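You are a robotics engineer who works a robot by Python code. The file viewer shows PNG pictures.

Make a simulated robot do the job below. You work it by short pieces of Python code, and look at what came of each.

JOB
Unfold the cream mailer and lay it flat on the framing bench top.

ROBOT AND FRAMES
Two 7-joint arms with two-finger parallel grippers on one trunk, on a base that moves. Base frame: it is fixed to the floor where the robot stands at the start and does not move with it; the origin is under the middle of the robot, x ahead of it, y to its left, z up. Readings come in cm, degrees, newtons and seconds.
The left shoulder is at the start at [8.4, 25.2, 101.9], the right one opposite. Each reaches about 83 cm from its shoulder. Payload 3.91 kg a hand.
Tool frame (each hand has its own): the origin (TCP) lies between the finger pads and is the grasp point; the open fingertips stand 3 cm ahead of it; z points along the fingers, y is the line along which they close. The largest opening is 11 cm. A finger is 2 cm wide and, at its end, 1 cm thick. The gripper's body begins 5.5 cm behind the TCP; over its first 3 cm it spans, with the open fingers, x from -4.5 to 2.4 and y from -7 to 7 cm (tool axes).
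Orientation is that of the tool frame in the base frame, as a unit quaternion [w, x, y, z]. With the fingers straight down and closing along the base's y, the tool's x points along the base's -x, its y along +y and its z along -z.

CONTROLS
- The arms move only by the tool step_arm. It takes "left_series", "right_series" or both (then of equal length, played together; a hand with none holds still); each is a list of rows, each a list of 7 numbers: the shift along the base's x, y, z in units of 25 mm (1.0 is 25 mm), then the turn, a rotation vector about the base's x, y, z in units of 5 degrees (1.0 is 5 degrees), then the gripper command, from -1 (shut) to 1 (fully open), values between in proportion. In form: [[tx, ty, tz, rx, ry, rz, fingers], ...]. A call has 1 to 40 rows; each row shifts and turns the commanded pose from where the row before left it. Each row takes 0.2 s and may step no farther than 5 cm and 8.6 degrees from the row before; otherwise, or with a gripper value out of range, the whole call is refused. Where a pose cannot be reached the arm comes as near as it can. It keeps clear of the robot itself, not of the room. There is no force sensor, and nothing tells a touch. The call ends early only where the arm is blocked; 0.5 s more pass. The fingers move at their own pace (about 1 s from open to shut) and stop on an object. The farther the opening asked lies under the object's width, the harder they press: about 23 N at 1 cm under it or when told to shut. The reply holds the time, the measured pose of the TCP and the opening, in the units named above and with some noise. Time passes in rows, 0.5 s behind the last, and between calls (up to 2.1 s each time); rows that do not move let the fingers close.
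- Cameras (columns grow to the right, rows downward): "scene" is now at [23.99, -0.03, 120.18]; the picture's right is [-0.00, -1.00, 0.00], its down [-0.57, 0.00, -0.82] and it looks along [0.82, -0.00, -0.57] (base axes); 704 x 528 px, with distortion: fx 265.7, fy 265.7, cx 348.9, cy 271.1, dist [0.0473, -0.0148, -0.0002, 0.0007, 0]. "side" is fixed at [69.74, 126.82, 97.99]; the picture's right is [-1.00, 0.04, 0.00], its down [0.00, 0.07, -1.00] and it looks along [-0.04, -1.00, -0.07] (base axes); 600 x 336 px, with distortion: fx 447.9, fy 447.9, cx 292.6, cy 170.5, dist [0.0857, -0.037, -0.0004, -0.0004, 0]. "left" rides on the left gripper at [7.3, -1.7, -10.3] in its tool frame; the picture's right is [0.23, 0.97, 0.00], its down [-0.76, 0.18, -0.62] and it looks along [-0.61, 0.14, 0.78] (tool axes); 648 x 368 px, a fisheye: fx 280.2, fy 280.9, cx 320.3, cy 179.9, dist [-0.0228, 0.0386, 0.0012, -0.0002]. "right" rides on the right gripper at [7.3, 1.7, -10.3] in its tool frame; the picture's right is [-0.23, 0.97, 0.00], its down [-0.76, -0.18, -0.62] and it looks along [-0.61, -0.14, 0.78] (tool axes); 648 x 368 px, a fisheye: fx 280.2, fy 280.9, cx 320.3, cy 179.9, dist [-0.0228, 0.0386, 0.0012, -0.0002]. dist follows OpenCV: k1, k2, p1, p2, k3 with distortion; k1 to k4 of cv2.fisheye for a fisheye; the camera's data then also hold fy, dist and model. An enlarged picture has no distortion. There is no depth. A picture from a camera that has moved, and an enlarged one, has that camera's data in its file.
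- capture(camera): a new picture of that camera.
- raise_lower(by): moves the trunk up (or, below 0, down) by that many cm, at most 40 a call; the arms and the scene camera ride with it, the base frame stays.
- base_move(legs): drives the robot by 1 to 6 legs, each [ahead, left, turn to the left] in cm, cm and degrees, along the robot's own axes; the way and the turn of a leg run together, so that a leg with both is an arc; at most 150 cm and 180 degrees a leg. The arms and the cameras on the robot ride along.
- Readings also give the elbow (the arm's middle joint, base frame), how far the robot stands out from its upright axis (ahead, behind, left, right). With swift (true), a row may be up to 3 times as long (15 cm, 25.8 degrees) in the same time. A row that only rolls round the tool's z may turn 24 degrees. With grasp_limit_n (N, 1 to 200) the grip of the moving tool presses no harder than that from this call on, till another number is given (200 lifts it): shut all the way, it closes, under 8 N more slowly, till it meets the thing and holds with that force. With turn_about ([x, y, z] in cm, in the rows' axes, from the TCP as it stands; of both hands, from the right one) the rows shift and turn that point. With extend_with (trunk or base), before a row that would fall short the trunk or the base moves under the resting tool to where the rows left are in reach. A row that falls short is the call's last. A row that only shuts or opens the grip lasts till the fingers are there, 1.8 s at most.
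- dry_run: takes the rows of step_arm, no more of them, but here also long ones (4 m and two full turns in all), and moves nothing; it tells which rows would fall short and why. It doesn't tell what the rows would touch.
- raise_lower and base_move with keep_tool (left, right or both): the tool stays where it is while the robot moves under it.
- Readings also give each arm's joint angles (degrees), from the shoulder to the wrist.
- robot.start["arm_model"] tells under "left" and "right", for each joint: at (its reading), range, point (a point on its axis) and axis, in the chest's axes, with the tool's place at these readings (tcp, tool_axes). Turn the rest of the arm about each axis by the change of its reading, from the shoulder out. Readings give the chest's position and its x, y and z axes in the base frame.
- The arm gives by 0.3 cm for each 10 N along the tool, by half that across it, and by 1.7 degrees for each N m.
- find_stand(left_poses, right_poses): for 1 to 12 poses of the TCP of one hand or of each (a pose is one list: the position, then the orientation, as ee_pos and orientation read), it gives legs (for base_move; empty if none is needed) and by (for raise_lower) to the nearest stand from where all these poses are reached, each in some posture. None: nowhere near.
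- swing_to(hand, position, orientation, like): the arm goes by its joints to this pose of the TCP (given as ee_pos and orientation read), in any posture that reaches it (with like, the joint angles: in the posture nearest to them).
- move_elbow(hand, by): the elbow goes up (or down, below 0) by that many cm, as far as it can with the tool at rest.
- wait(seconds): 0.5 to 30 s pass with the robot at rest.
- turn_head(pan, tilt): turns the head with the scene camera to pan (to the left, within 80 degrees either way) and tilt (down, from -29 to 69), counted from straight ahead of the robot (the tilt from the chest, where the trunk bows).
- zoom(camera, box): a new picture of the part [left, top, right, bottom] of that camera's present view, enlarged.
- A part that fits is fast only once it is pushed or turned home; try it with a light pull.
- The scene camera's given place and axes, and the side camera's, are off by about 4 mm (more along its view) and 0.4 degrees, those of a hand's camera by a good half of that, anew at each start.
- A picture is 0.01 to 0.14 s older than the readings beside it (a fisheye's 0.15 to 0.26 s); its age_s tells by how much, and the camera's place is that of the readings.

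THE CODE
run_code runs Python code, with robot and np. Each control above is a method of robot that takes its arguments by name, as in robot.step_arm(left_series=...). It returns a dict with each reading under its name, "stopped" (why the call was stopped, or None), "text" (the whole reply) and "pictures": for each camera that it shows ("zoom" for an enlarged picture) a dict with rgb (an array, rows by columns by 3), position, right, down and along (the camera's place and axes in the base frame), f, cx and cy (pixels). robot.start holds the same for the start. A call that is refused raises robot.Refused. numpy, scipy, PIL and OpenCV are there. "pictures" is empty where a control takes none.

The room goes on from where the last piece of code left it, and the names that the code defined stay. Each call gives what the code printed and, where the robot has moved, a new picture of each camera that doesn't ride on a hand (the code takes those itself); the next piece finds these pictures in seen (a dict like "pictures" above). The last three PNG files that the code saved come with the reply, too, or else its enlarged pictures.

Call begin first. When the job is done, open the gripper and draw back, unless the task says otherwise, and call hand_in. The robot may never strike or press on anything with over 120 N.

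Request:
begin()

```text
The code runs in /workdir/runs/start0.
t: 0.0
left_ee_pos: [50.15, 28.53, 109.06]
left_orientation: [0.0, -0.001, 1.0, 0.0]
left_opening: 10.97
left_joint angles: [153.0, 47.0, -84.6, 90.5, -68.8, 115.2, -130.7]
left_elbow: [30.38, 47.6, 113.75]
right_ee_pos: [34.14, -12.97, 109.22]
right_orientation: [0.001, -0.001, 1.0, 0.0]
right_opening: 11.0
right_joint angles: [144.6, 31.0, -59.9, 116.8, -53.4, 115.2, -81.0]
right_elbow: [36.02, -40.0, 113.49]
trunk travel left (down, up): [-27.9, 23.5]
robot x, y, heading: [-0.08, -0.06, 0.0]
stands out: [55.4, 31.8, 54.6, 47.5]
chest position: [6.72, -0.03, 103.05]
chest axes: [[0.8223, 0.0, -0.569], [0.0, 1.0, 0.0], [0.569, 0.0, 0.8223]]
head pan, tilt: [-0.2, 34.8]
at 0 s; pictures: scene, side
```

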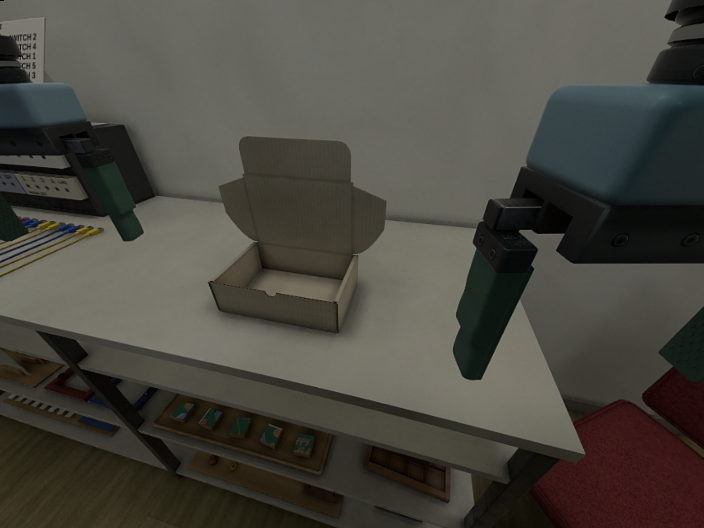

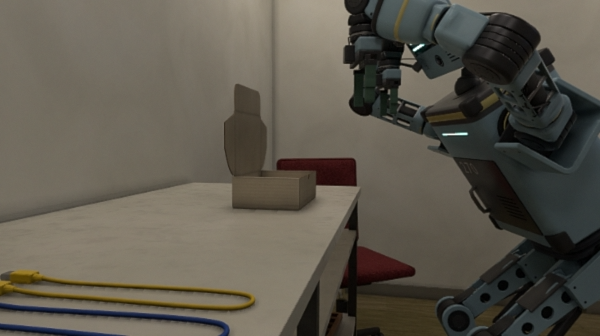

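```python
import cv2, json
from PIL import Image
def save(p,name):
    Image.fromarray(p['rgb']).save(name)
print(robot.start.keys())
r=robot.zoom(camera='scene',box=[190,120,410,350]); save(r['pictures']['zoom'],'a.png')
z=r['pictures']['zoom']; print({k:v for k,v in z.items() if k!='rgb'}, z['rgb'].shape)
r=robot.zoom(camera='side',box=[200,70,340,220]); save(r['pictures']['zoom'],'b.png')
r=robot.zoom(camera='scene',box=[200,230,370,340]); save(r['pictures']['zoom'],'c.png')
print(robot.start['arm_model'])
```

```text
dict_keys(['stopped', 'text', 't', 'left_ee_pos', 'left_orientation', 'left_opening', 'left_joint angles', 'left_elbow', 'right_ee_pos', 'right_orientation', 'right_opening', 'right_joint angles', 'right_elbow', 'trunk travel left (down, up)', 'robot x, y, heading', 'stands out', 'chest position', 'chest axes', 'head pan, tilt', 'pictures', 'arm_model'])
{'position': array([ 2.3990e+01, -3.0000e-02,  1.2018e+02]), 'right': array([-0.0039, -1.    ,  0.    ]), 'down': array([-0.5708,  0.0022, -0.8211]), 'along': array([ 0.8211, -0.0032, -0.5708]), 'f': 613.2, 'cx': 462.5, 'cy': 343.6, 'age_s': 0.025} (525, 704, 3)
{'left': {'at': [153.03, 46.98, -84.64, 90.47, -68.78, 115.16, -130.73], 'range': [[-66.0, 170.0], [-23.0, 147.0], [-147.0, 147.0], [2.0, 144.0], [-164.0, 164.0], [-115.0, 115.0], [-172.0, 172.0]], 'point': [[2.0, 18.2, 0.0], [2.0, 25.2, 0.0], [5.09, 32.5, 6.07], [13.04, 47.49, 22.31], [16.38, 42.94, 30.89], [21.48, 28.62, 45.23], [24.61, 28.62, 40.71]], 'axis': [[0.0, -1.0, 0.0], [-0.8912, 0.0, 0.4536], [-0.3095, -0.7311, -0.608], [0.9183, -0.0638, -0.3907], [-0.2443, 0.6852, -0.6862], [0.6227, 0.6533, 0.4307], [-0.5689, 0.0002, 0.8224]], 'slides': [False, False, False, False, False, False, False], 'tcp': [32.29, 28.62, 29.6], 'tool_axes': [[-0.8224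, -0.001, -0.5689], [-0.0007, 1.0, -0.0007], [0.5689, -0.0002, -0.8224]]}, 'right': {'at': [144.56, 30.96, -59.91, 116.78, -53.37, 115.16, -81.02], 'range': [[-66.0, 170.0], [-23.0, 147.0], [-147.0, 147.0], [2.0, 144.0], [-164.0, 164.0], [-115.0, 115.0], [-172.0, 172.0]], 'point': [[2.0, -18.2, 0.0], [2.0, -25.2, 0.0], [6.96, -30.34, 6.98], [18.09, -40.1, 25.21], [15.7, -31.68, 30.6], [8.22, -13.0, 36.21], [11.35, -13.0, 31.69]], 'axis': [[0.0, -1.0, 0.0], [0.8148, 0.0, -0.5798], [0.4972, -0.5145, 0.6987], [-0.8545, -0.4299, 0.2915], [-0.3582, 0.8942, 0.2684], [-0.8117, -0.1562, -0.5628], [0.5699, -0.0005, -0.8217]], 'slides': [False, False, False, False, False, False, False], 'tcp': [19.05, -13.01, 20.6], 'tool_axes': [[-0.8217, -0.0001, -0.5699], [0.0002, 1.0, -0.0005], [0.5699, -0.0005, -0.8217]]}}
at 0 s; pictures: a.png, b.png, c.png
```

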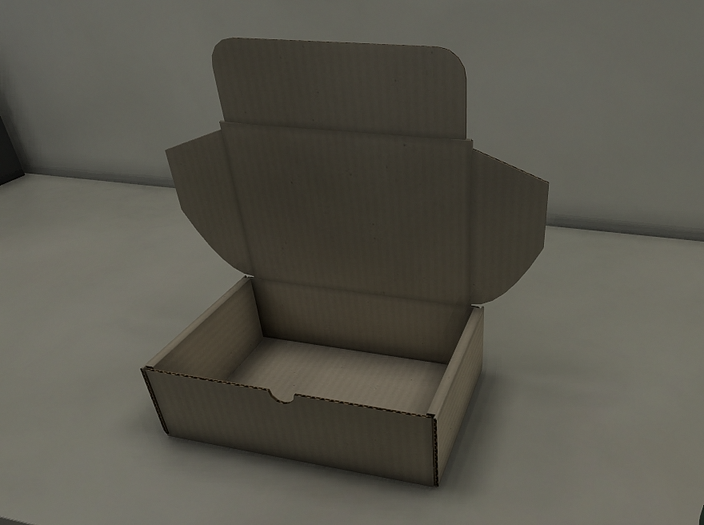

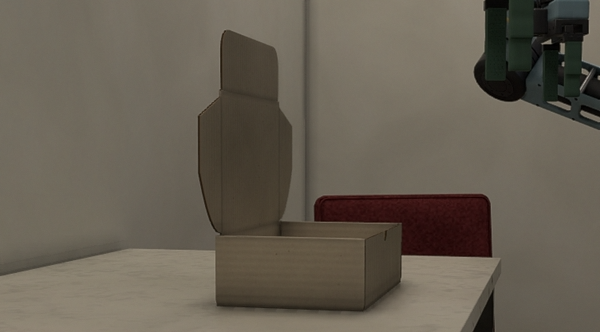

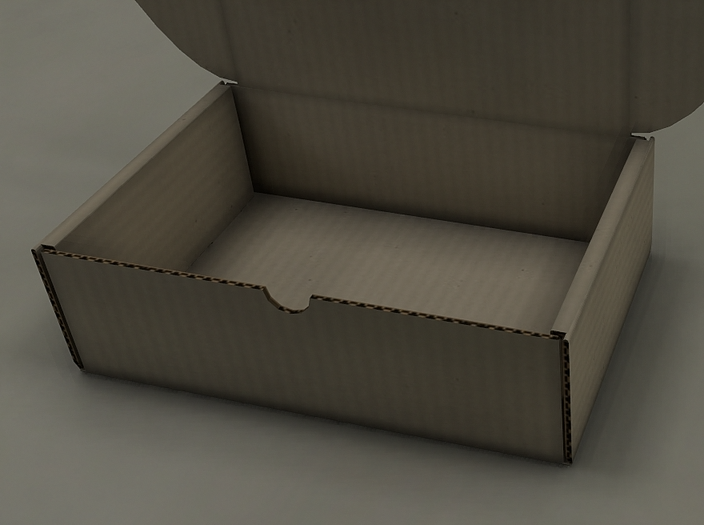

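```python
import time
from scipy.spatial.transform import Rotation as R
np.set_printoptions(precision=2,suppress=True)
P0=robot.start['pictures']
for k in P0: print(k,{a:b for a,b in P0[k].items() if a!='rgb'})
r=robot.capture(camera='left'); L=r['pictures']['left']; save(L,'a.png'); print({a:b for a,b in L.items() if a!='rgb'})
r=robot.capture(camera='right'); Rr=r['pictures']['right']; save(Rr,'b.png')
print(r['text'])
```

```text
scene {'position': array([ 23.99,  -0.03, 120.18]), 'right': array([-0., -1.,  0.]), 'down': array([-0.57,  0.  , -0.82]), 'along': array([ 0.82, -0.  , -0.57]), 'f': 265.7, 'cx': 348.9, 'cy': 271.1, 'fy': 265.7, 'dist': array([ 0.05, -0.01, -0.  ,  0.  ,  0.  ]), 'model': 'radial', 'age_s': 0.025}
right {'position': array([ 26.77, -11.31, 119.5 ]), 'right': array([ 0.23,  0.97, -0.  ]), 'down': array([ 0.76, -0.18,  0.62]), 'along': array([ 0.61, -0.14, -0.78]), 'f': 280.2, 'cx': 320.3, 'cy': 179.9, 'fy': 280.9, 'dist': array([-0.02,  0.04,  0.  , -0.  ]), 'model': 'fisheye', 'age_s': 0.213}
left {'position': array([ 42.84,  26.87, 119.39]), 'right': array([-0.23,  0.97, -0.  ]), 'down': array([0.76, 0.18, 0.62]), 'along': array([ 0.61,  0.14, -0.78]), 'f': 280.2, 'cx': 320.3, 'cy': 179.9, 'fy': 280.9, 'dist': array([-0.02,  0.04,  0.  , -0.  ]), 'model': 'fisheye', 'age_s': 0.19}
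side {'position': array([ 69.74, 126.82,  97.99]), 'right': array([-1.  ,  0.04,  0.  ]), 'down': array([ 0.  ,  0.07, -1.  ]), 'along': array([-0.04, -1.  , -0.07]), 'f': 447.9, 'cx': 292.6, 'cy': 170.5, 'fy': 447.9, 'dist': array([ 0.09, -0.04, -0.  , -0.  ,  0.  ]), 'model': 'radial', 'age_s': 0.061}
{'position': array([ 42.84,  26.87, 119.39]), 'right': array([-0.23,  0.97, -0.  ]), 'down': array([0.76, 0.18, 0.62]), 'along': array([ 0.61,  0.14, -0.78]), 'f': 280.2, 'cx': 320.3, 'cy': 179.9, 'fy': 280.9, 'dist': array([-0.02,  0.04,  0.  , -0.  ]), 'model': 'fisheye', 'age_s': 0.19}
taken
at 0 s; pictures: a.png, b.png
```

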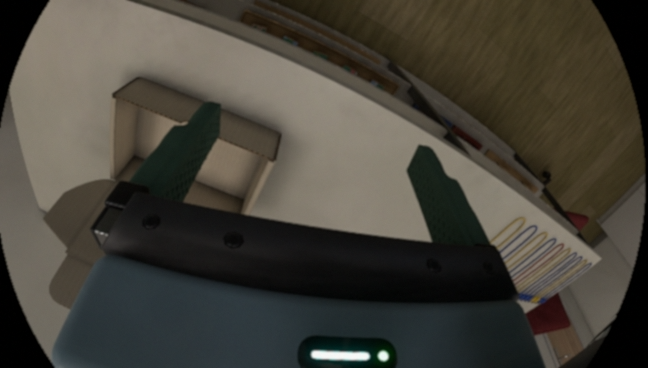

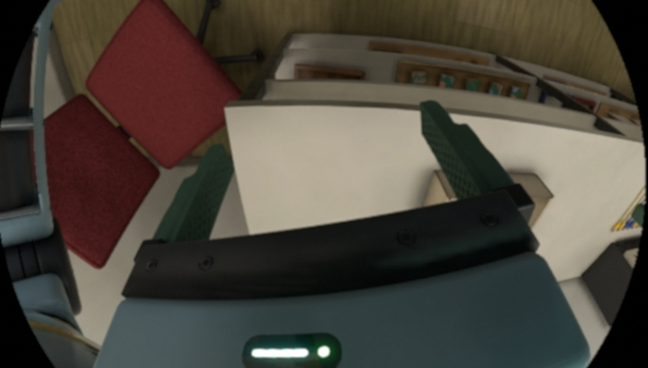

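```python
def ray(p,u,v):
    fy=p.get('fy',p['f']); m=p.get('model',None)
    K=np.array([[p['f'],0,p['cx']],[0,fy,p['cy']],[0,0,1.]])
    pt=np.array([[[u,v]]],float)
    if m=='fisheye':
        x,y=cv2.fisheye.undistortPoints(pt,K,np.array(p['dist'],float).reshape(4,1))[0,0]
    elif m=='radial' and 'dist' in p:
        x,y=cv2.undistortPoints(pt,K,np.array(p['dist'],float))[0,0]
    else:
        x,y=(u-p['cx'])/p['f'],(v-p['cy'])/fy
    d=x*np.array(p['right'])+y*np.array(p['down'])+np.array(p['along'])
    return np.array(p['position'],float),d/np.linalg.norm(d)
def proj(p,X):
    X=np.atleast_2d(np.array(X,float))-np.array(p['position'])
    c=np.stack([X@p['right'],X@p['down'],X@p['along']],1)
    fy=p.get('fy',p['f']); m=p.get('model',None)
    K=np.array([[p['f'],0,p['cx']],[0,fy,p['cy']],[0,0,1.]])
    if m=='fisheye':
        return cv2.fisheye.projectPoints(c.reshape(-1,1,3),np.zeros(3),np.zeros(3),K,np.array(p['dist'],float).reshape(4,1))[0].reshape(-1,2)
    d=np.array(p['dist'],float) if (m=='radial' and 'dist' in p) else np.zeros(5)
    return cv2.projectPoints(c.reshape(-1,1,3),np.zeros(3),np.zeros(3),K,d)[0].reshape(-1,2)
def tri(*obs):
    A=np.zeros((3,3));b=np.zeros(3);rs=[]
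    for p,u,v in obs:
        o,d=ray(p,u,v);M=np.eye(3)-np.outer(d,d);A+=M;b+=M@o;rs.append((o,M))
    X=np.linalg.solve(A,b)
    return X,[round(float(np.linalg.norm(M@(X-o))),2) for o,M in rs]
def onz(p,u,v,z):
    o,d=ray(p,u,v);return o+d*(z-o[2])/d[2]
def zoom(cam,box,name=None):
    p=robot.zoom(camera=cam,box=box)['pictures']['zoom']
    if name: save(p,name)
    return p
ZA=zoom('scene',[190,120,410,350]); ZB=zoom('side',[200,70,340,220]); ZC=zoom('scene',[200,230,370,340])
# front-left bottom, front-left top, back-left top, front-right top, front-right bottom
print('FLb',tri((ZC,82,370),(ZB,365,309)))
print('FLt',tri((ZC,34,249),(ZB,365,239)))
print('BLt',tri((ZC,222,82),(ZB,216,236)))
print('FRt',tri((ZC,566,338),(ZB,401,223)))
print('FRb',tri((ZC,569,463),(ZB,401,281)))
print('BRt',tri((ZC,654,138),(ZB,281,222)))
print('lid L top',tri((ZA,221,122),(ZB,221,91)))
print('lid R top',tri((ZA,472,141),(ZB,279,101)))
S0=P0['scene'];D0=P0['side']
print('bench corner FR',tri((S0,584,454),(D0,358,187)))
```

```text
FLb (array([64.16, 26.14, 82.01]), [0.33, 0.33])
FLt (array([64.21, 26.32, 89.31]), [0.42, 0.42])
BLt (array([79.63, 22.11, 89.42]), [0.5, 0.5])
FRt (array([58.27,  1.93, 89.13]), [0.43, 0.43])
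FRb (array([58.25,  1.99, 81.7 ]), [0.39, 0.39])
BRt (array([73.54, -2.21, 89.22]), [0.62, 0.62])
lid L top (array([ 78.99,  20.82, 104.85]), [0.66, 0.66])
lid R top (array([ 73.54,  -1.02, 104.83]), [0.62, 0.62])
bench corner FR (array([ 39.71, -30.45,  80.59]), [0.17, 0.17])
at 0 s; pictures: 007_zoom.png, 008_zoom.png, 009_zoom.png
```

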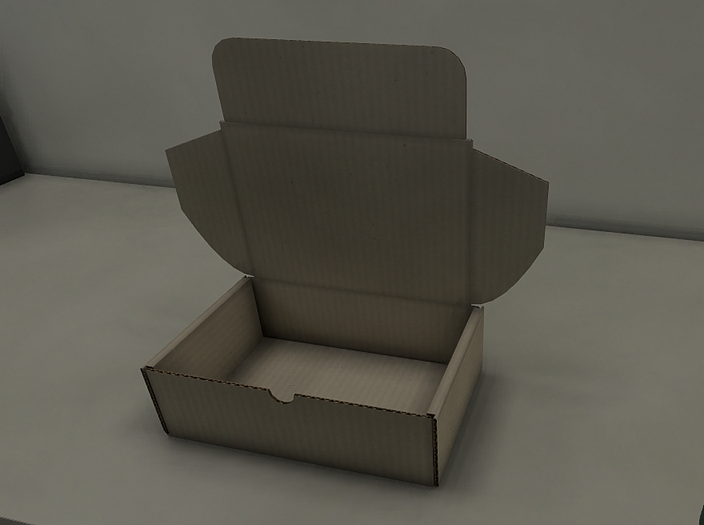

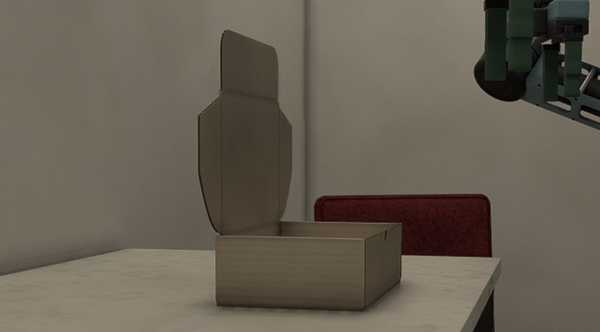

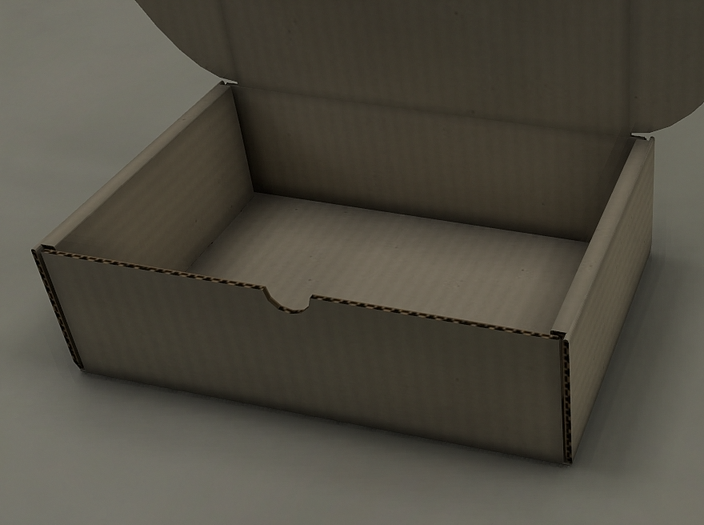

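```python
ZT=81.8
for n,(u,v) in dict(FR=(584,454),Fmid=(300,385),Fleft=(0,316),BR=(476,228),Bmid=(387,220),Bleft=(155,196),Rmid=(540,343),cable=(103,230),cable2=(0,275),rack=(155,197),rack2=(100,216)).items():
    print(n,onz(S0,u,v,ZT))
def topview(p,z=ZT,xr=(30,125),yr=(-45,85),s=6):
    xs=np.arange(xr[1],xr[0],-1/s);ys=np.arange(yr[1],yr[0],-1/s)
    X,Y=np.meshgrid(xs,ys,indexing='ij')
    uv=proj(p,np.stack([X.ravel(),Y.ravel(),np.full(X.size,z)],1)).reshape(X.shape+(2,)).astype(np.float32)
    im=cv2.remap(p['rgb'],uv[...,0],uv[...,1],cv2.INTER_LINEAR)
    im=np.ascontiguousarray(np.clip(im*1.5,0,255).astype(np.uint8))
    for x in range(int(np.ceil(xr[0]/10)*10),xr[1],10):
        r_=int((xr[1]-x)*s);cv2.line(im,(0,r_),(im.shape[1],r_),(0,255,255),1);cv2.putText(im,str(x),(2,r_-2),0,0.4,(255,255,0))
    for y in range(int(np.ceil(yr[0]/10)*10),yr[1],10):
        c=int((yr[1]-y)*s);cv2.line(im,(c,0),(c,im.shape[0]),(0,255,255),1);cv2.putText(im,str(y),(c+2,12),0,0.4,(255,255,0))
    return im
Image.fromarray(topview(S0)).save('a.png')
zoom('scene',[235,235,295,280],'b.png'); zoom('scene',[310,245,370,335],'c.png')
```

```text
FR [ 39.06 -29.42  81.8 ]
Fmid [48.16  7.49 81.8 ]
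Fleft [63.88 68.88 81.8 ]
BR [103.58 -41.65  81.8 ]
Bmid [110.34 -13.64  81.8 ]
Bleft [133.6   79.33  81.8 ]
Rmid [ 56.49 -34.38  81.8 ]
cable [102.09  76.95  81.8 ]
cable2 [77.85 83.32 81.8 ]
rack [132.41  78.65  81.8 ]
rack2 [112.94  85.88  81.8 ]
at 0 s; pictures: a.png, b.png, c.png
```

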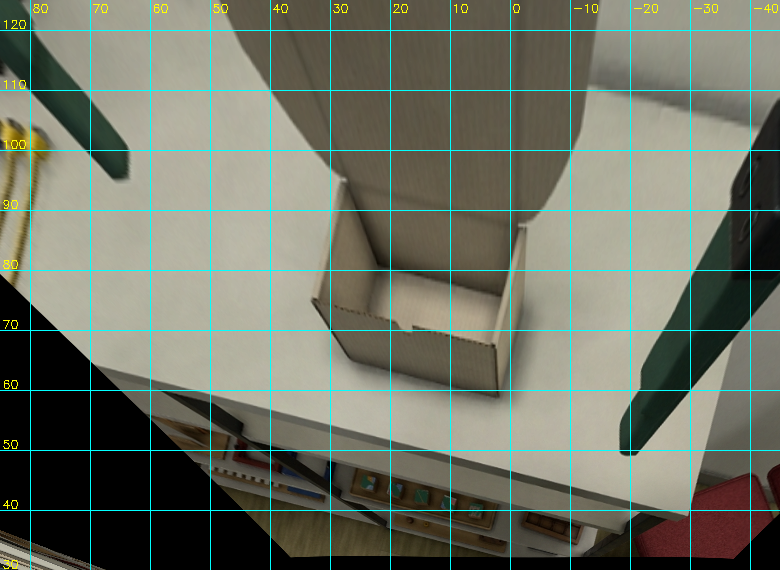

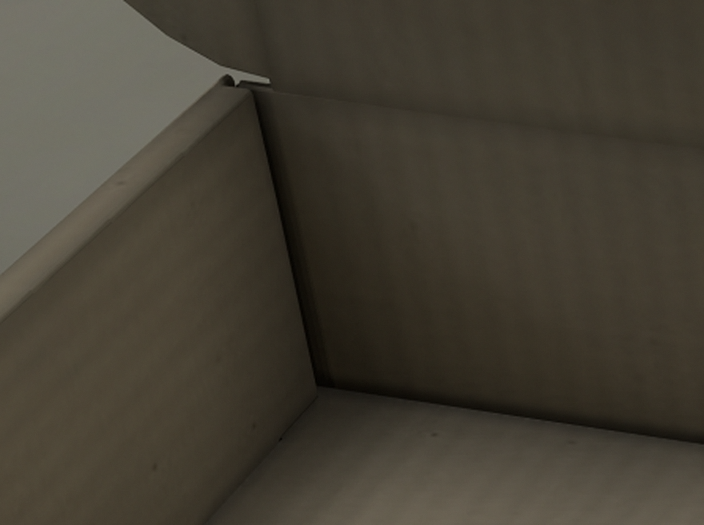

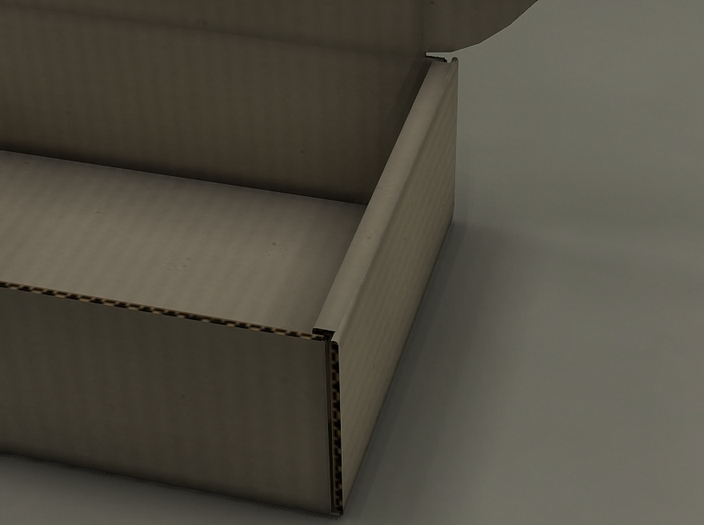

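```python
r=robot.turn_head(pan=60,tilt=35); 
p=robot.capture(camera='scene')['pictures']['scene']; save(p,'a.png')
r=robot.turn_head(pan=40,tilt=65); 
p=robot.capture(camera='scene')['pictures']['scene']; save(p,'b.png')
r=robot.turn_head(pan=0,tilt=35); print(r['text'])
```

```text
t: 7.5
left_ee_pos: [50.15, 28.53, 109.06]
left_orientation: [0.0, -0.001, 1.0, 0.0]
left_opening: 10.97
left_joint angles: [153.0, 47.0, -84.6, 90.5, -68.8, 115.2, -130.7]
left_elbow: [30.38, 47.6, 113.75]
right_ee_pos: [34.14, -12.97, 109.22]
right_orientation: [0.001, -0.001, 1.0, 0.0]
right_opening: 11.0
right_joint angles: [144.6, 31.0, -59.9, 116.8, -53.4, 115.2, -81.0]
right_elbow: [36.02, -40.0, 113.49]
trunk travel left (down, up): [-27.9, 23.5]
robot x, y, heading: [-0.08, -0.06, 0.0]
stands out: [55.4, 31.8, 54.6, 47.5]
chest position: [6.72, -0.03, 103.05]
chest axes: [[0.8223, 0.0, -0.569], [0.0, 1.0, 0.0], [0.569, 0.0, 0.8223]]
head pan, tilt: [0.0, 34.9]
at 7 s; pictures: scene, side, a.png, b.png
```

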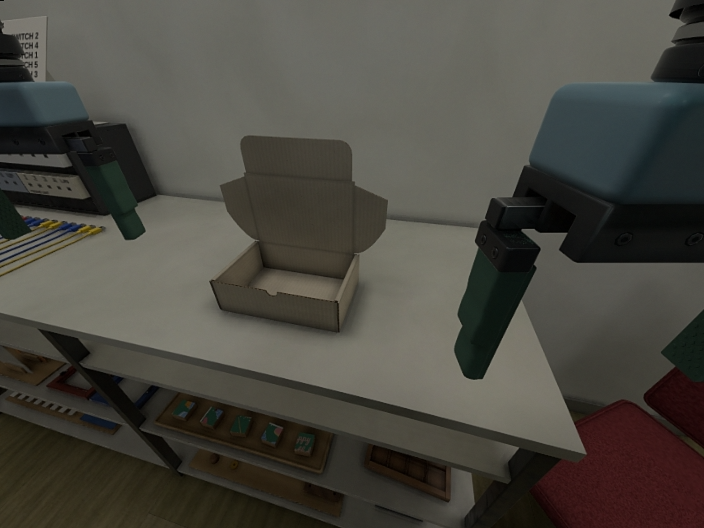

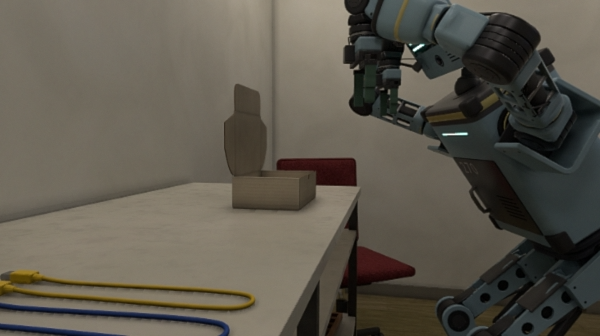

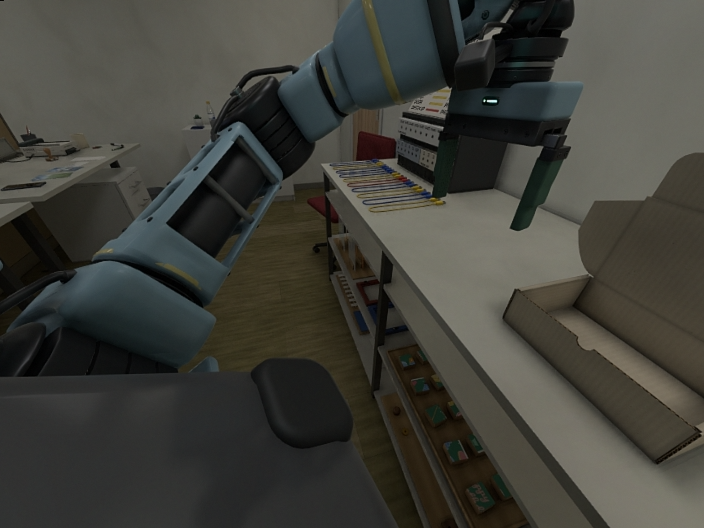

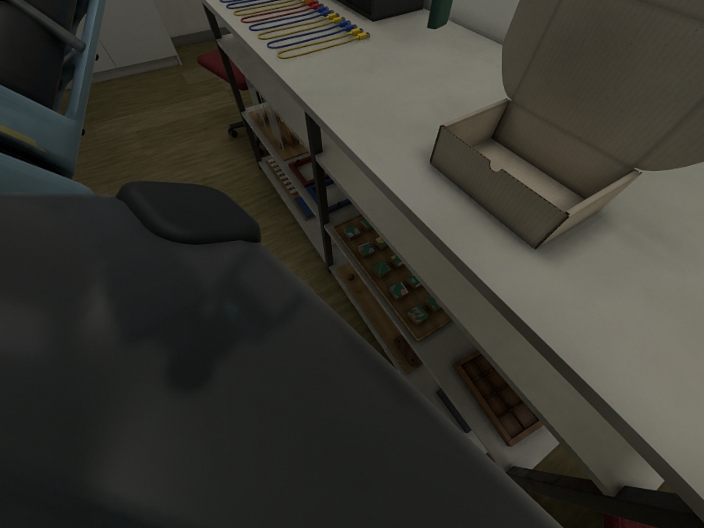

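```python
r=robot.base_move(legs=[[0,0,-14.1],[3,28.6,0]]); print(r['text'])
```

```text
t: 11.6
left_ee_pos: [65.62, 42.25, 109.12]
left_orientation: [0.0, 0.125, 0.992, 0.0]
left_opening: 10.97
left_joint angles: [153.0, 47.0, -84.6, 90.5, -68.8, 115.2, -130.7]
left_elbow: [50.8, 65.57, 113.78]
right_ee_pos: [39.87, 5.72, 109.22]
right_orientation: [0.001, 0.124, 0.992, -0.001]
right_opening: 11.0
right_joint angles: [144.6, 31.0, -59.9, 116.8, -53.4, 115.2, -81.0]
right_elbow: [34.96, -20.85, 113.59]
trunk travel left (down, up): [-27.9, 23.5]
robot x, y, heading: [9.78, 26.7, -14.1]
stands out: [55.4, 31.8, 54.5, 47.5]
chest position: [16.49, 25.15, 103.2]
chest axes: [[0.7969, -0.2033, -0.5689], [0.2472, 0.969, 0.0001], [0.5512, -0.1407, 0.8224]]
head pan, tilt: [0.0, 34.9]
at 12 s; pictures: scene, side
```

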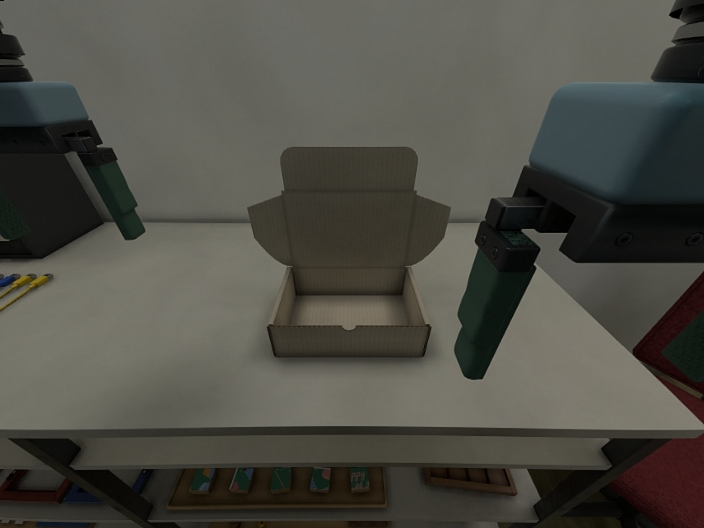

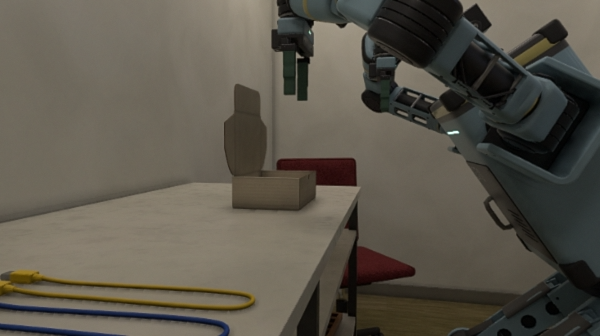

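```python
YAW=np.radians(-14.1)
RW=R.from_rotvec([0,0,YAW]).as_matrix(); OW=np.array([68.9,12.1,81.8])
def w2b(p): return OW+np.array(p,float)@RW.T
def b2w(p): return (np.array(p,float)-OW)@RW
def q2m(q): return R.from_quat([q[1],q[2],q[3],q[0]]).as_matrix()
def m2q(M):
    q=R.from_matrix(M).as_quat(); return [q[3],q[0],q[1],q[2]]
def unit(a): a=np.array(a,float); return a/np.linalg.norm(a)
def ori(z,y):
    z=unit(z); y=np.array(y,float); y=unit(y-z*(y@z)); return np.stack([np.cross(y,z),y,z],1)
def rot(ax,deg): return R.from_rotvec(unit(ax)*np.radians(deg)).as_matrix()
U,V,Z=np.eye(3)
ST={'r':r}
GR={'left':1.0,'right':1.0}
def pose(h,r=None):
    r=r or ST['r']; return b2w(r[h+'_ee_pos']), RW.T@q2m(r[h+'_orientation'])
def show(r=None):
    r=r or ST['r']
    for h in ('left','right'):
        p,M=pose(h,r); print(h,'p',p,'z',M[:,2],'y',M[:,1],'open',r[h+'_opening'],'j',r[h+'_joint angles'],'elb',b2w(r[h+'_elbow']))
    if r['stopped']: print('STOPPED',r['stopped'])
def g_of(cm): return float(np.clip(cm/11*2-1,-1,1))
def mkrows(paths,step=2.5,astep=6,start=None):
    # paths: {hand:[(p,M,g),...]} equal length waypoints in W
    hs=list(paths); cur={h:(start[h] if start and h in start else pose(h)) for h in hs}; rows={h:[] for h in hs}
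    for i in range(len(paths[hs[0]])):
        n=1; D={}
        for h in hs:
            p,M,g=paths[h][i]; p0,M0=cur[h]
            p=p0 if p is None else np.array(p,float); M=M0 if M is None else M
            dp=RW@(p-p0); dr=np.degrees(RW@R.from_matrix(M@M0.T).as_rotvec())
            n=max(n,int(np.ceil(np.linalg.norm(dp)/step-1e-6)),int(np.ceil(np.linalg.norm(dr)/astep-1e-6))); D[h]=(dp,dr,g); cur[h]=(p,M)
        for h in hs:
            dp,dr,g=D[h]
            if g is None: g=rows[h][-1][6] if rows[h] else GR[h]
            rows[h]+= [list(map(float,list(dp/2.5/n)+list(dr/5/n)+[g]))]*n
    return rows,cur
def go(step=2.5,astep=6,dry=False,quiet=False,start=None,opts={},**paths):
    paths={h:(v if isinstance(v,list) else [v]) for h,v in paths.items()}
    paths={h:[tuple(w)+(None,)*(3-len(w)) for w in v] for h,v in paths.items()}
    rows,cur=mkrows(paths,step,astep,start); hs=list(rows); N=len(rows[hs[0]])
    if dry:
        if N>40: rows,cur=mkrows(paths,50,60,start)
        print(robot.dry_run(**{h+'_series':rows[h] for h in hs})['text']); return
    for i in range(0,N,40):
        r=robot.step_arm(**{h+'_series':rows[h][i:i+40] for h in hs},**opts); ST['r']=r
        for h in hs: GR[h]=rows[h][i:i+40][-1][6]
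        if r['stopped']: break
    if not quiet:
        show()
        for h in hs:
            p,M=pose(h); print(' err',h,p-cur[h][0],round(np.degrees(R.from_matrix(M@cur[h][1].T).magnitude()),1))
    return r
def cap(cam,name=None,gain=1.0,scale=1):
    p=robot.capture(camera=cam)['pictures'][cam]
    if name:
        im=np.clip(p['rgb']*gain,0,255).astype(np.uint8)
        if scale!=1: im=cv2.resize(im,None,fx=scale,fy=scale,interpolation=cv2.INTER_CUBIC)
        Image.fromarray(im).save(name)
    return p
def zoom(cam,box,name=None,gain=1.5):
    p=robot.zoom(camera=cam,box=box)['pictures']['zoom']
    if name: Image.fromarray(np.clip(p['rgb']*gain,0,255).astype(np.uint8)).save(name)
    return p
def triw(*o):
    X,e=tri(*o); return b2w(X),e
def onzw(p,u,v,z): return b2w(onz(p,u,v,OW[2]+z))
def projw(p,X): return proj(p,w2b(np.atleast_2d(X)))
show()
ZD=zoom('scene',[255,250,445,370],'a.png')
DOWN=ori(-Z,V)
go(right=([-8,-6,22],rot(U,25)@DOWN),dry=True)
```

```text
left p [-10.53  28.44  27.32] z [ 0.  0. -1.] y [0. 1. 0.] open 10.97 j [153.0, 47.0, -84.6, 90.5, -68.8, 115.2, -130.7] elb [-30.58  47.45  31.98]
right p [-26.6  -13.26  27.42] z [ 0. -0. -1.] y [ 0.  1. -0.] open 11.0 j [144.6, 31.0, -59.9, 116.8, -53.4, 115.2, -81.0] elb [-24.89 -40.23  31.79]
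every row is in reach
at 12 s; pictures: scene, side, a.png
```

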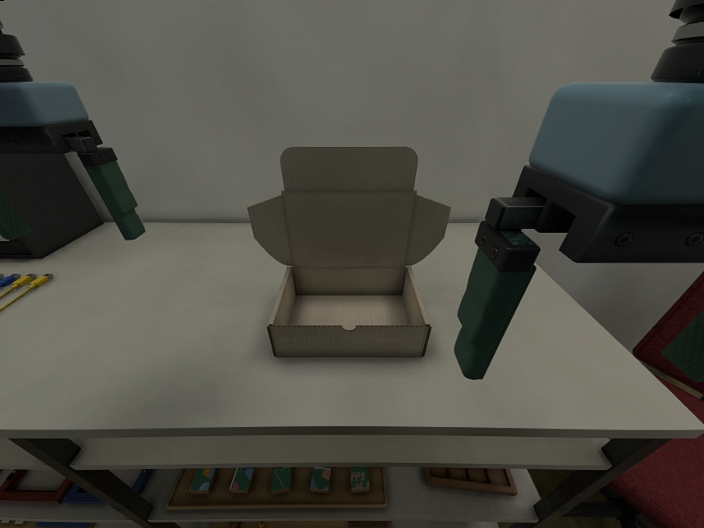

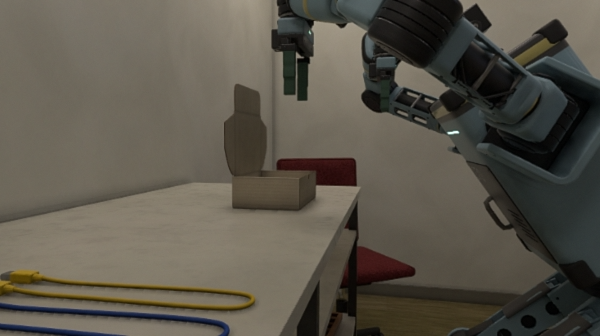

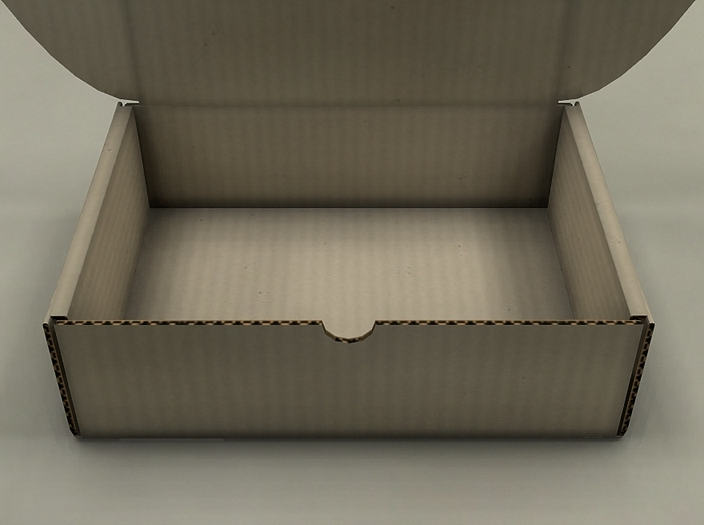

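```python
go(right=([-4,-4,17],rot(U,25)@DOWN))
p=cap('right','a.png',1.4,1.5)
```

```text
left p [-10.5   28.48  27.31] z [ 0.  0. -1.] y [0. 1. 0.] open 10.97 j [152.9, 47.0, -84.7, 90.6, -68.8, 115.1, -130.7] elb [-30.75  47.54  32.45]
right p [-4.08 -3.78 16.96] z [-0.    0.43 -0.9 ] y [0.   0.9  0.43] open 11.0 j [130.1, 23.0, -73.8, 82.6, -75.1, 86.6, -117.7] elb [-20.89 -35.7   24.04]
 err right [-0.08  0.22 -0.04] 0.3
at 14 s; pictures: scene, side, a.png
```

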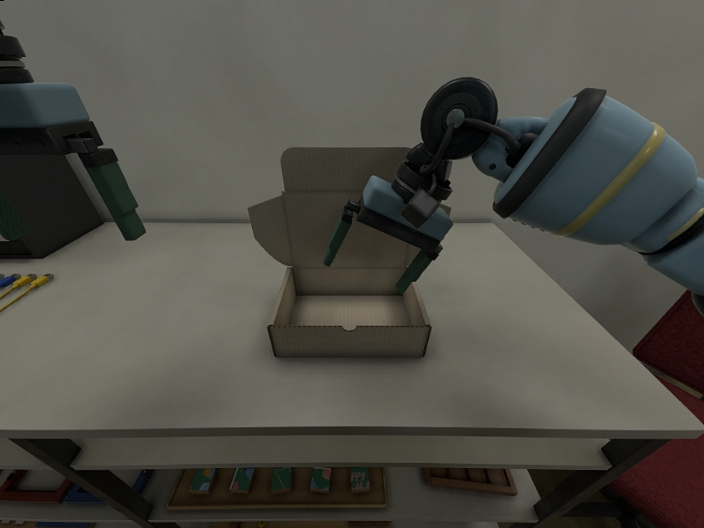

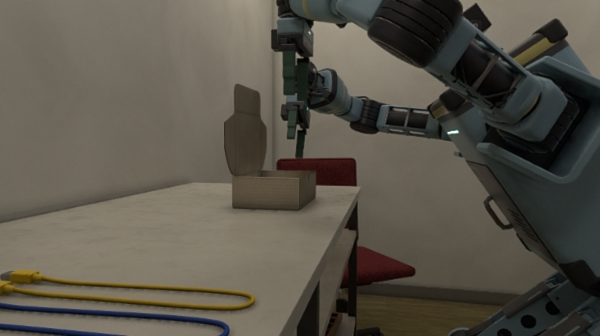

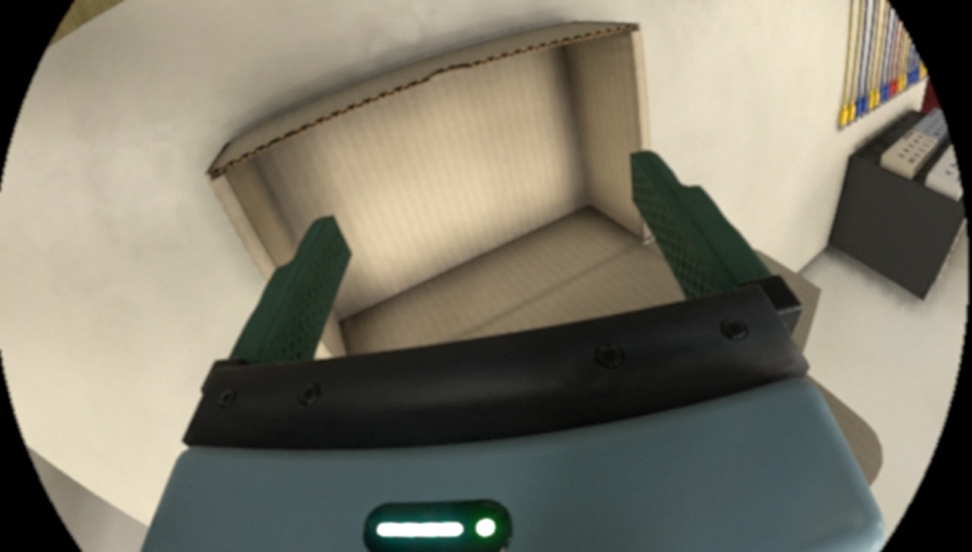

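```python
PR1=p
zoom('right',[340,5,470,170],'a.png',1.3)
zoom('scene',[262,300,312,360],'b.png',1.8)
zoom('scene',[265,260,325,330],'c.png',1.8)
```

```text
at 14 s; pictures: a.png, b.png, c.png
```

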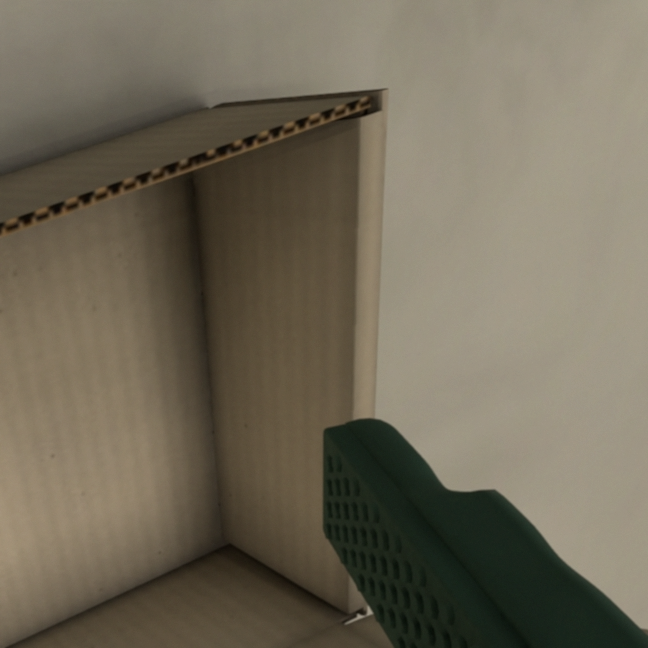

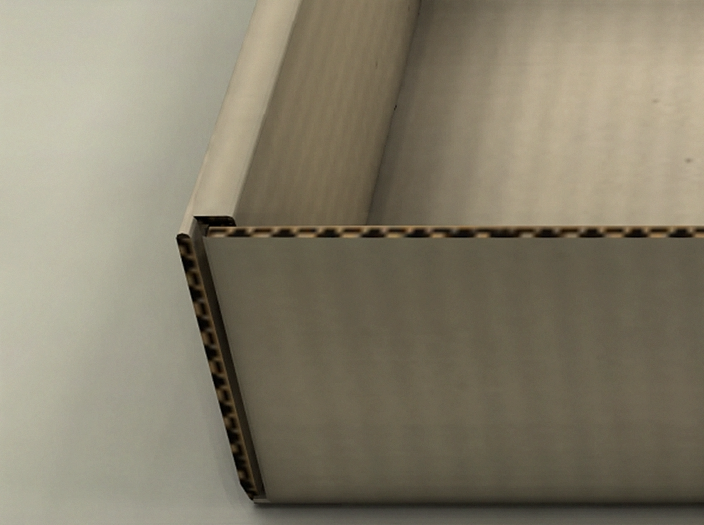

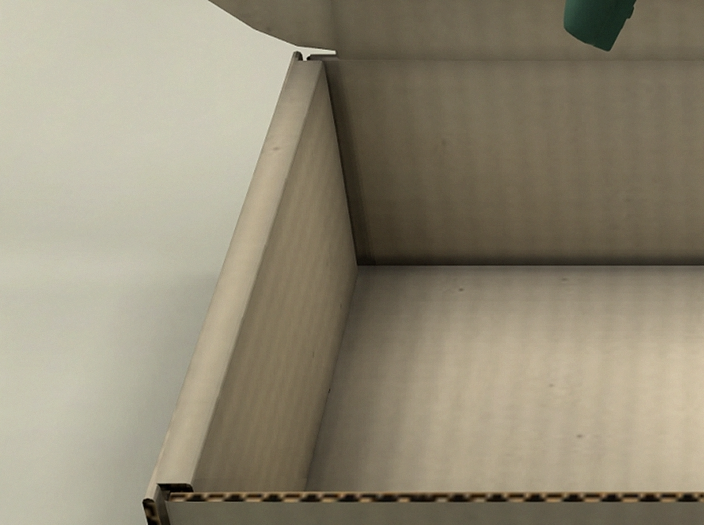

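```python
s=1/1.5
for n,a,b in [('FLt',(43,324),(638*s,24*s)),('FRt',(655,324),(208*s,172*s)),('BL floor',(150,208),(590*s,205*s)),('BR floor',(548,207),(341*s,321*s)),('notch',(349,341),(443*s,70*s))]:
    print(n,triw((ZD,*a),(PR1,*b)))
for n,a,b in [('FLb',(76,436),(82,370)),('FLt',(43,324),(34,249)),('FRt',(655,324),(569,339)),('FRb',(622,436),(571,463)),('BLt',(119,103),(222,82)),('BRt',(580,103),(654,138)),('BL floor',(150,208),(255,192))]:
    print(n,triw((ZD,*a),(ZC,*b)))
for n,a,b in [('FLb',(76,436),(365,309)),('FLt',(43,324),(365,239)),('FRt',(655,324),(401,223)),('FRb',(622,436),(401,281)),('BLt',(119,103),(216,236))]:
    print(n,triw((ZD,*a),(ZB,*b)))
print(ST['r']['text'])
```

```text
FLt (array([-7.57, 12.59,  7.3 ]), [0.12, 0.12])
FRt (array([ -8.02, -12.62,   7.78]), [0.31, 0.31])
BL floor (array([ 8.14, 11.48,  0.64]), [0.08, 0.08])
BR floor (array([  7.41, -11.61,   1.23]), [0.24, 0.24])
notch (array([-7.72, -0.19,  6.54]), [0.04, 0.04])
FLb (array([-8.06, 12.19,  0.72]), [0.03, 0.03])
FLt (array([-8.06, 12.39,  8.04]), [0.06, 0.06])
FRt (array([ -8.34, -12.78,   8.25]), [0.07, 0.07])
FRb (array([ -8.17, -12.64,   0.79]), [0.05, 0.05])
BLt (array([ 8.02, 12.24,  8.14]), [0.03, 0.03])
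BRt (array([  7.68, -12.83,   8.31]), [0.03, 0.03])
BL floor (array([ 7.37, 11.24,  1.22]), [0.02, 0.02])
FLb (array([-8.01, 12.31,  0.13]), [0.28, 0.28])
FLt (array([-8.02, 12.52,  7.41]), [0.34, 0.34])
FRt (array([ -7.8 , -13.15,   7.15]), [0.29, 0.29])
FRb (array([ -7.84, -12.92,  -0.24]), [0.3, 0.3])
BLt (array([ 8.  , 12.26,  7.56]), [0.46, 0.46])
t: 14.2
left_ee_pos: [65.65, 42.28, 109.11]
left_orientation: [0.0, 0.125, 0.992, 0.0]
left_opening: 10.97
left_joint angles: [152.9, 47.0, -84.7, 90.6, -68.8, 115.1, -130.7]
left_elbow: [50.66, 65.7, 114.25]
right_ee_pos: [64.02, 9.43, 98.76]
right_orientation: [0.026, 0.12, 0.968, 0.217]
right_opening: 11.0
right_joint angles: [130.1, 23.0, -73.8, 82.6, -75.1, 86.6, -117.7]
right_elbow: [39.94, -17.43, 105.84]
right joints allow a turn about the tool's z of: [320.0, -50.0]
trunk travel left (down, up): [-27.9, 23.5]
robot x, y, heading: [9.79, 26.72, -14.1]
stands out: [61.7, 31.8, 54.6, 43.1]
chest position: [16.59, 25.28, 103.26]
chest axes: [[0.7973, -0.2035, -0.5683], [0.2473, 0.9689, 0.0], [0.5507, -0.1405, 0.8228]]
head pan, tilt: [0.0, 34.9]
at 14 s; pictures: none, as the robot has not moved
```

```python
def tipP(tip,M,d=3.0): return np.array(tip,float)-d*M[:,2]
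MH=rot(U,-20)@ori(-Z,-U); print(MH)
MP=rot(U,25)@ori(-Z,U); print(MP)
go(right=[([-10,-16,22],rot(U,25)@DOWN),([-10,-16,22],MP),(tipP([-8.5,-7,5.5],MP),MP)],dry=True)
go(left=[([-8,20,26],MH),(tipP([0,0,14],MH),MH),(tipP([0,0,0.3],MH),MH)],dry=True)
```

```text
[[ 0.   -1.    0.  ]
 [-0.94  0.   -0.34]
 [ 0.34  0.   -0.94]]
[[ 0.    1.    0.  ]
 [ 0.91  0.    0.42]
 [ 0.42  0.   -0.91]]
every row is in reach
every row is in reach
at 14 s; pictures: scene, side
```

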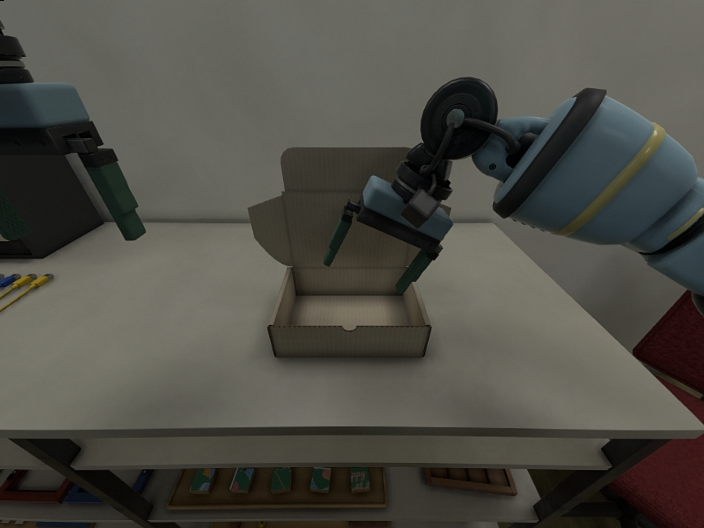

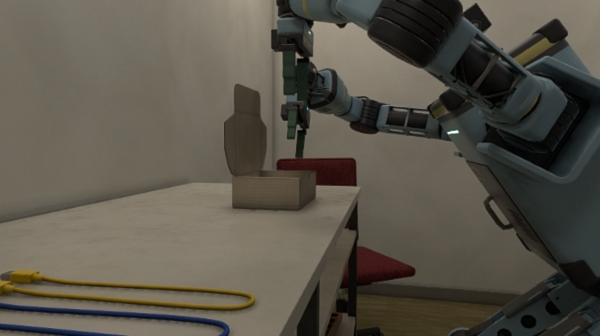

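```python
go(right=[([-12,-18,22],rot(U,25)@DOWN),([-12,-18,22],MP)],left=[([-8,24,22],MH,g_of(4)),(tipP([-6,22,2.0],MH),MH,g_of(4))])
for z in [1.2,0.8,0.5,0.2,-0.1,-0.4]:
    go(left=(tipP([-6,22,z],MH),MH),quiet=True)
    p,M=pose('left'); print(z,p+3*M[:,2],M[:,2])
    if (p+3*M[:,2])[2]-z>0.22: break
```

```text
left p [-5.99 22.93  4.7 ] z [-0.   -0.34 -0.94] y [-1.  0. -0.] open 4.03 j [135.3, 51.7, -100.3, 98.1, -69.4, 73.1, -46.7] elb [-29.78  49.5   23.44]
right p [-12.02 -18.01  21.98] z [-0.    0.42 -0.91] y [ 1.  0. -0.] open 11.0 j [142.3, 49.1, -80.0, 102.5, -59.4, 88.6, -30.6] elb [-29.83 -48.65  27.86]
 err right [-0.02 -0.01 -0.02] 0.3
 err left [ 0.01 -0.09 -0.12] 0.2
1.2 [-6.12 22.07  1.15] [ 0.   -0.34 -0.94]
0.8 [-5.99 21.87  0.88] [-0.   -0.34 -0.94]
0.5 [-6.04 22.15  0.47] [-0.   -0.35 -0.94]
0.2 [-6.04 22.16  0.46] [ 0.   -0.34 -0.94]
at 23 s; pictures: scene, side
```

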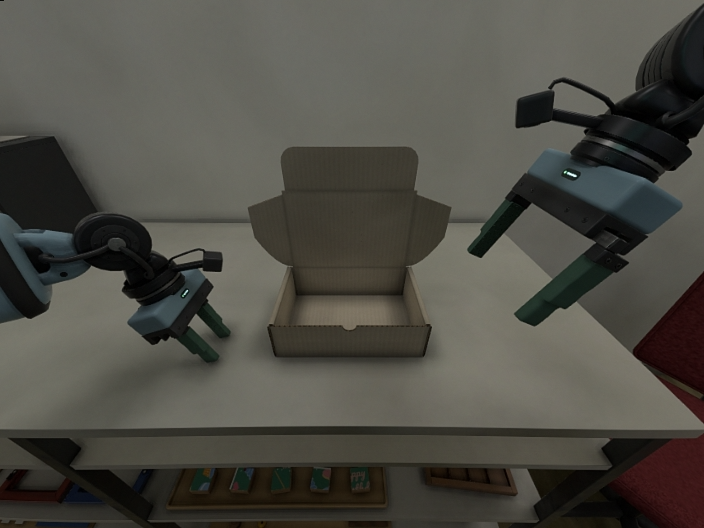

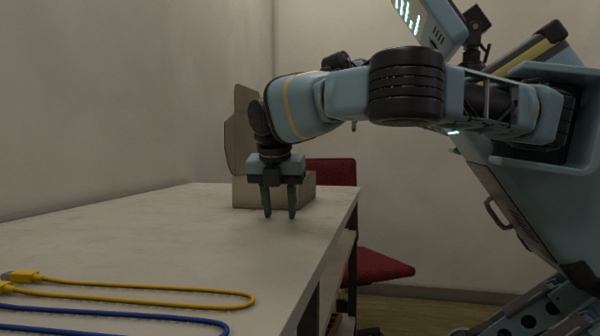

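```python
def tip(h): 
    p,M=pose(h); return p+3*M[:,2]
def raw(h,d,n=1,g=None):
    dp=RW@np.array(d,float)/2.5/n
    r=robot.step_arm(**{h+'_series':[list(map(float,dp))+[0,0,0,GR[h] if g is None else g]]*n}); ST['r']=r
    print(tip(h),r['stopped'])
raw('left',[0,0,-0.3]); raw('left',[0,0,0]); raw('left',[0,0,2.0],2); raw('left',[0,0,0]); raw('left',[0,0,0])
```

```text
[-6.03 22.15  0.46] None
[-6.03 22.16  0.46] None
[-5.88 21.86  1.86] None
[-5.86 21.87  1.87] None
[-5.87 21.88  1.87] None
at 25 s; pictures: scene, side
```

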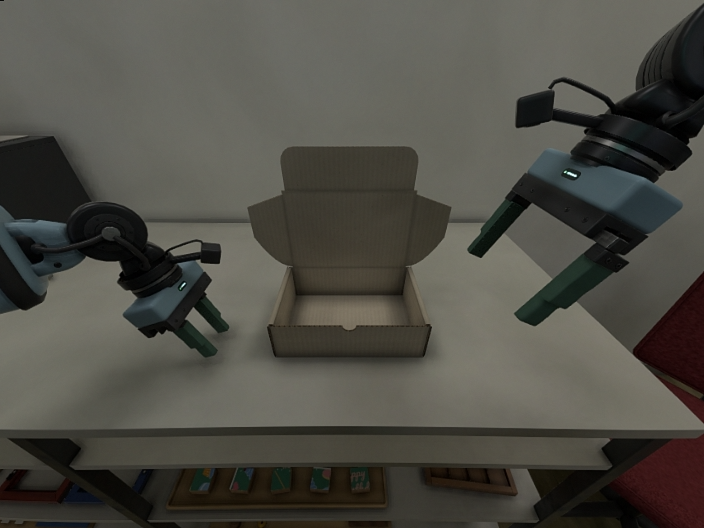

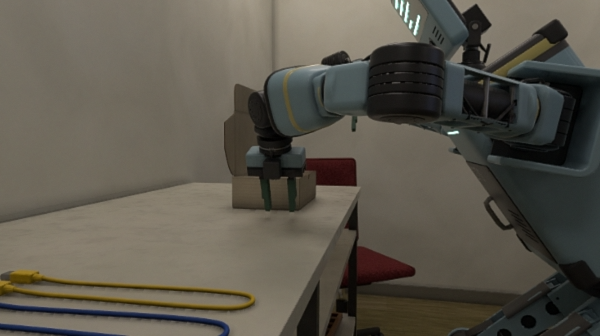

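```python
CMD={}
def sync(*hs):
    for h in hs or ('left','right'): CMD[h]=pose(h)
sync()
def dev(h):
    p,M=pose(h); return p-CMD[h][0], np.degrees(R.from_matrix(M@CMD[h][1].T).as_rotvec())
def go(step=2.5,astep=6,dry=False,quiet=False,opts={},**paths):
    paths={h:(v if isinstance(v,list) else [v]) for h,v in paths.items()}
    paths={h:[tuple(w)+(None,)*(3-len(w)) for w in v] for h,v in paths.items()}
    rows,cur=mkrows(paths,step,astep,CMD); hs=list(rows); N=len(rows[hs[0]])
    if dry:
        if N>40: rows,cur=mkrows(paths,50,60,CMD)
        print(robot.dry_run(**{h+'_series':rows[h] for h in hs})['text']); return
    ok=True
    for i in range(0,N,40):
        r=robot.step_arm(**{h+'_series':rows[h][i:i+40] for h in hs},**opts); ST['r']=r
        for h in hs: GR[h]=rows[h][i:i+40][-1][6]
        if r['stopped']: ok=False; print('STOPPED:',r['stopped']); break
    for h in hs: CMD[h]=cur[h] if ok else pose(h)
    if not quiet:
        for h in ('left','right'):
            p,M=pose(h); d,a=dev(h)
            print(h,'tip',p+3*M[:,2],'z',M[:,2],'y',M[:,1],'open',r[h+'_opening'],'dev',d,a,'j',r[h+'_joint angles'])
    return ok
def T(tip,M,g=None): return (tipP(tip,M),M,g)
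go(left=[T([-7,20,14],MH),T([-3,0,14],MH),T([-1,0,11],MH),T([-0.5,0,2],MH)])
cap('left','a.png',1.3,1.5);zoom('side',[200,70,340,220],'b.png')
```

```text
left tip [-0.67 -0.02  1.88] z [-0.   -0.34 -0.94] y [-1.  0.  0.] open 4.03 dev [-0.16 -0.02 -0.12] [-0.14  0.18 -0.21] j [133.1, 16.4, -98.9, 74.1, -68.8, 69.4, -35.7]
right tip [-12.08 -16.77  19.33] z [-0.    0.42 -0.91] y [ 1.  0. -0.] open 11.0 dev [-0.01 -0.    0.  ] [ 0.   -0.14 -0.1 ] j [142.3, 49.1, -79.8, 102.5, -59.4, 88.7, -30.7]
at 29 s; pictures: scene, side, a.png, b.png
```

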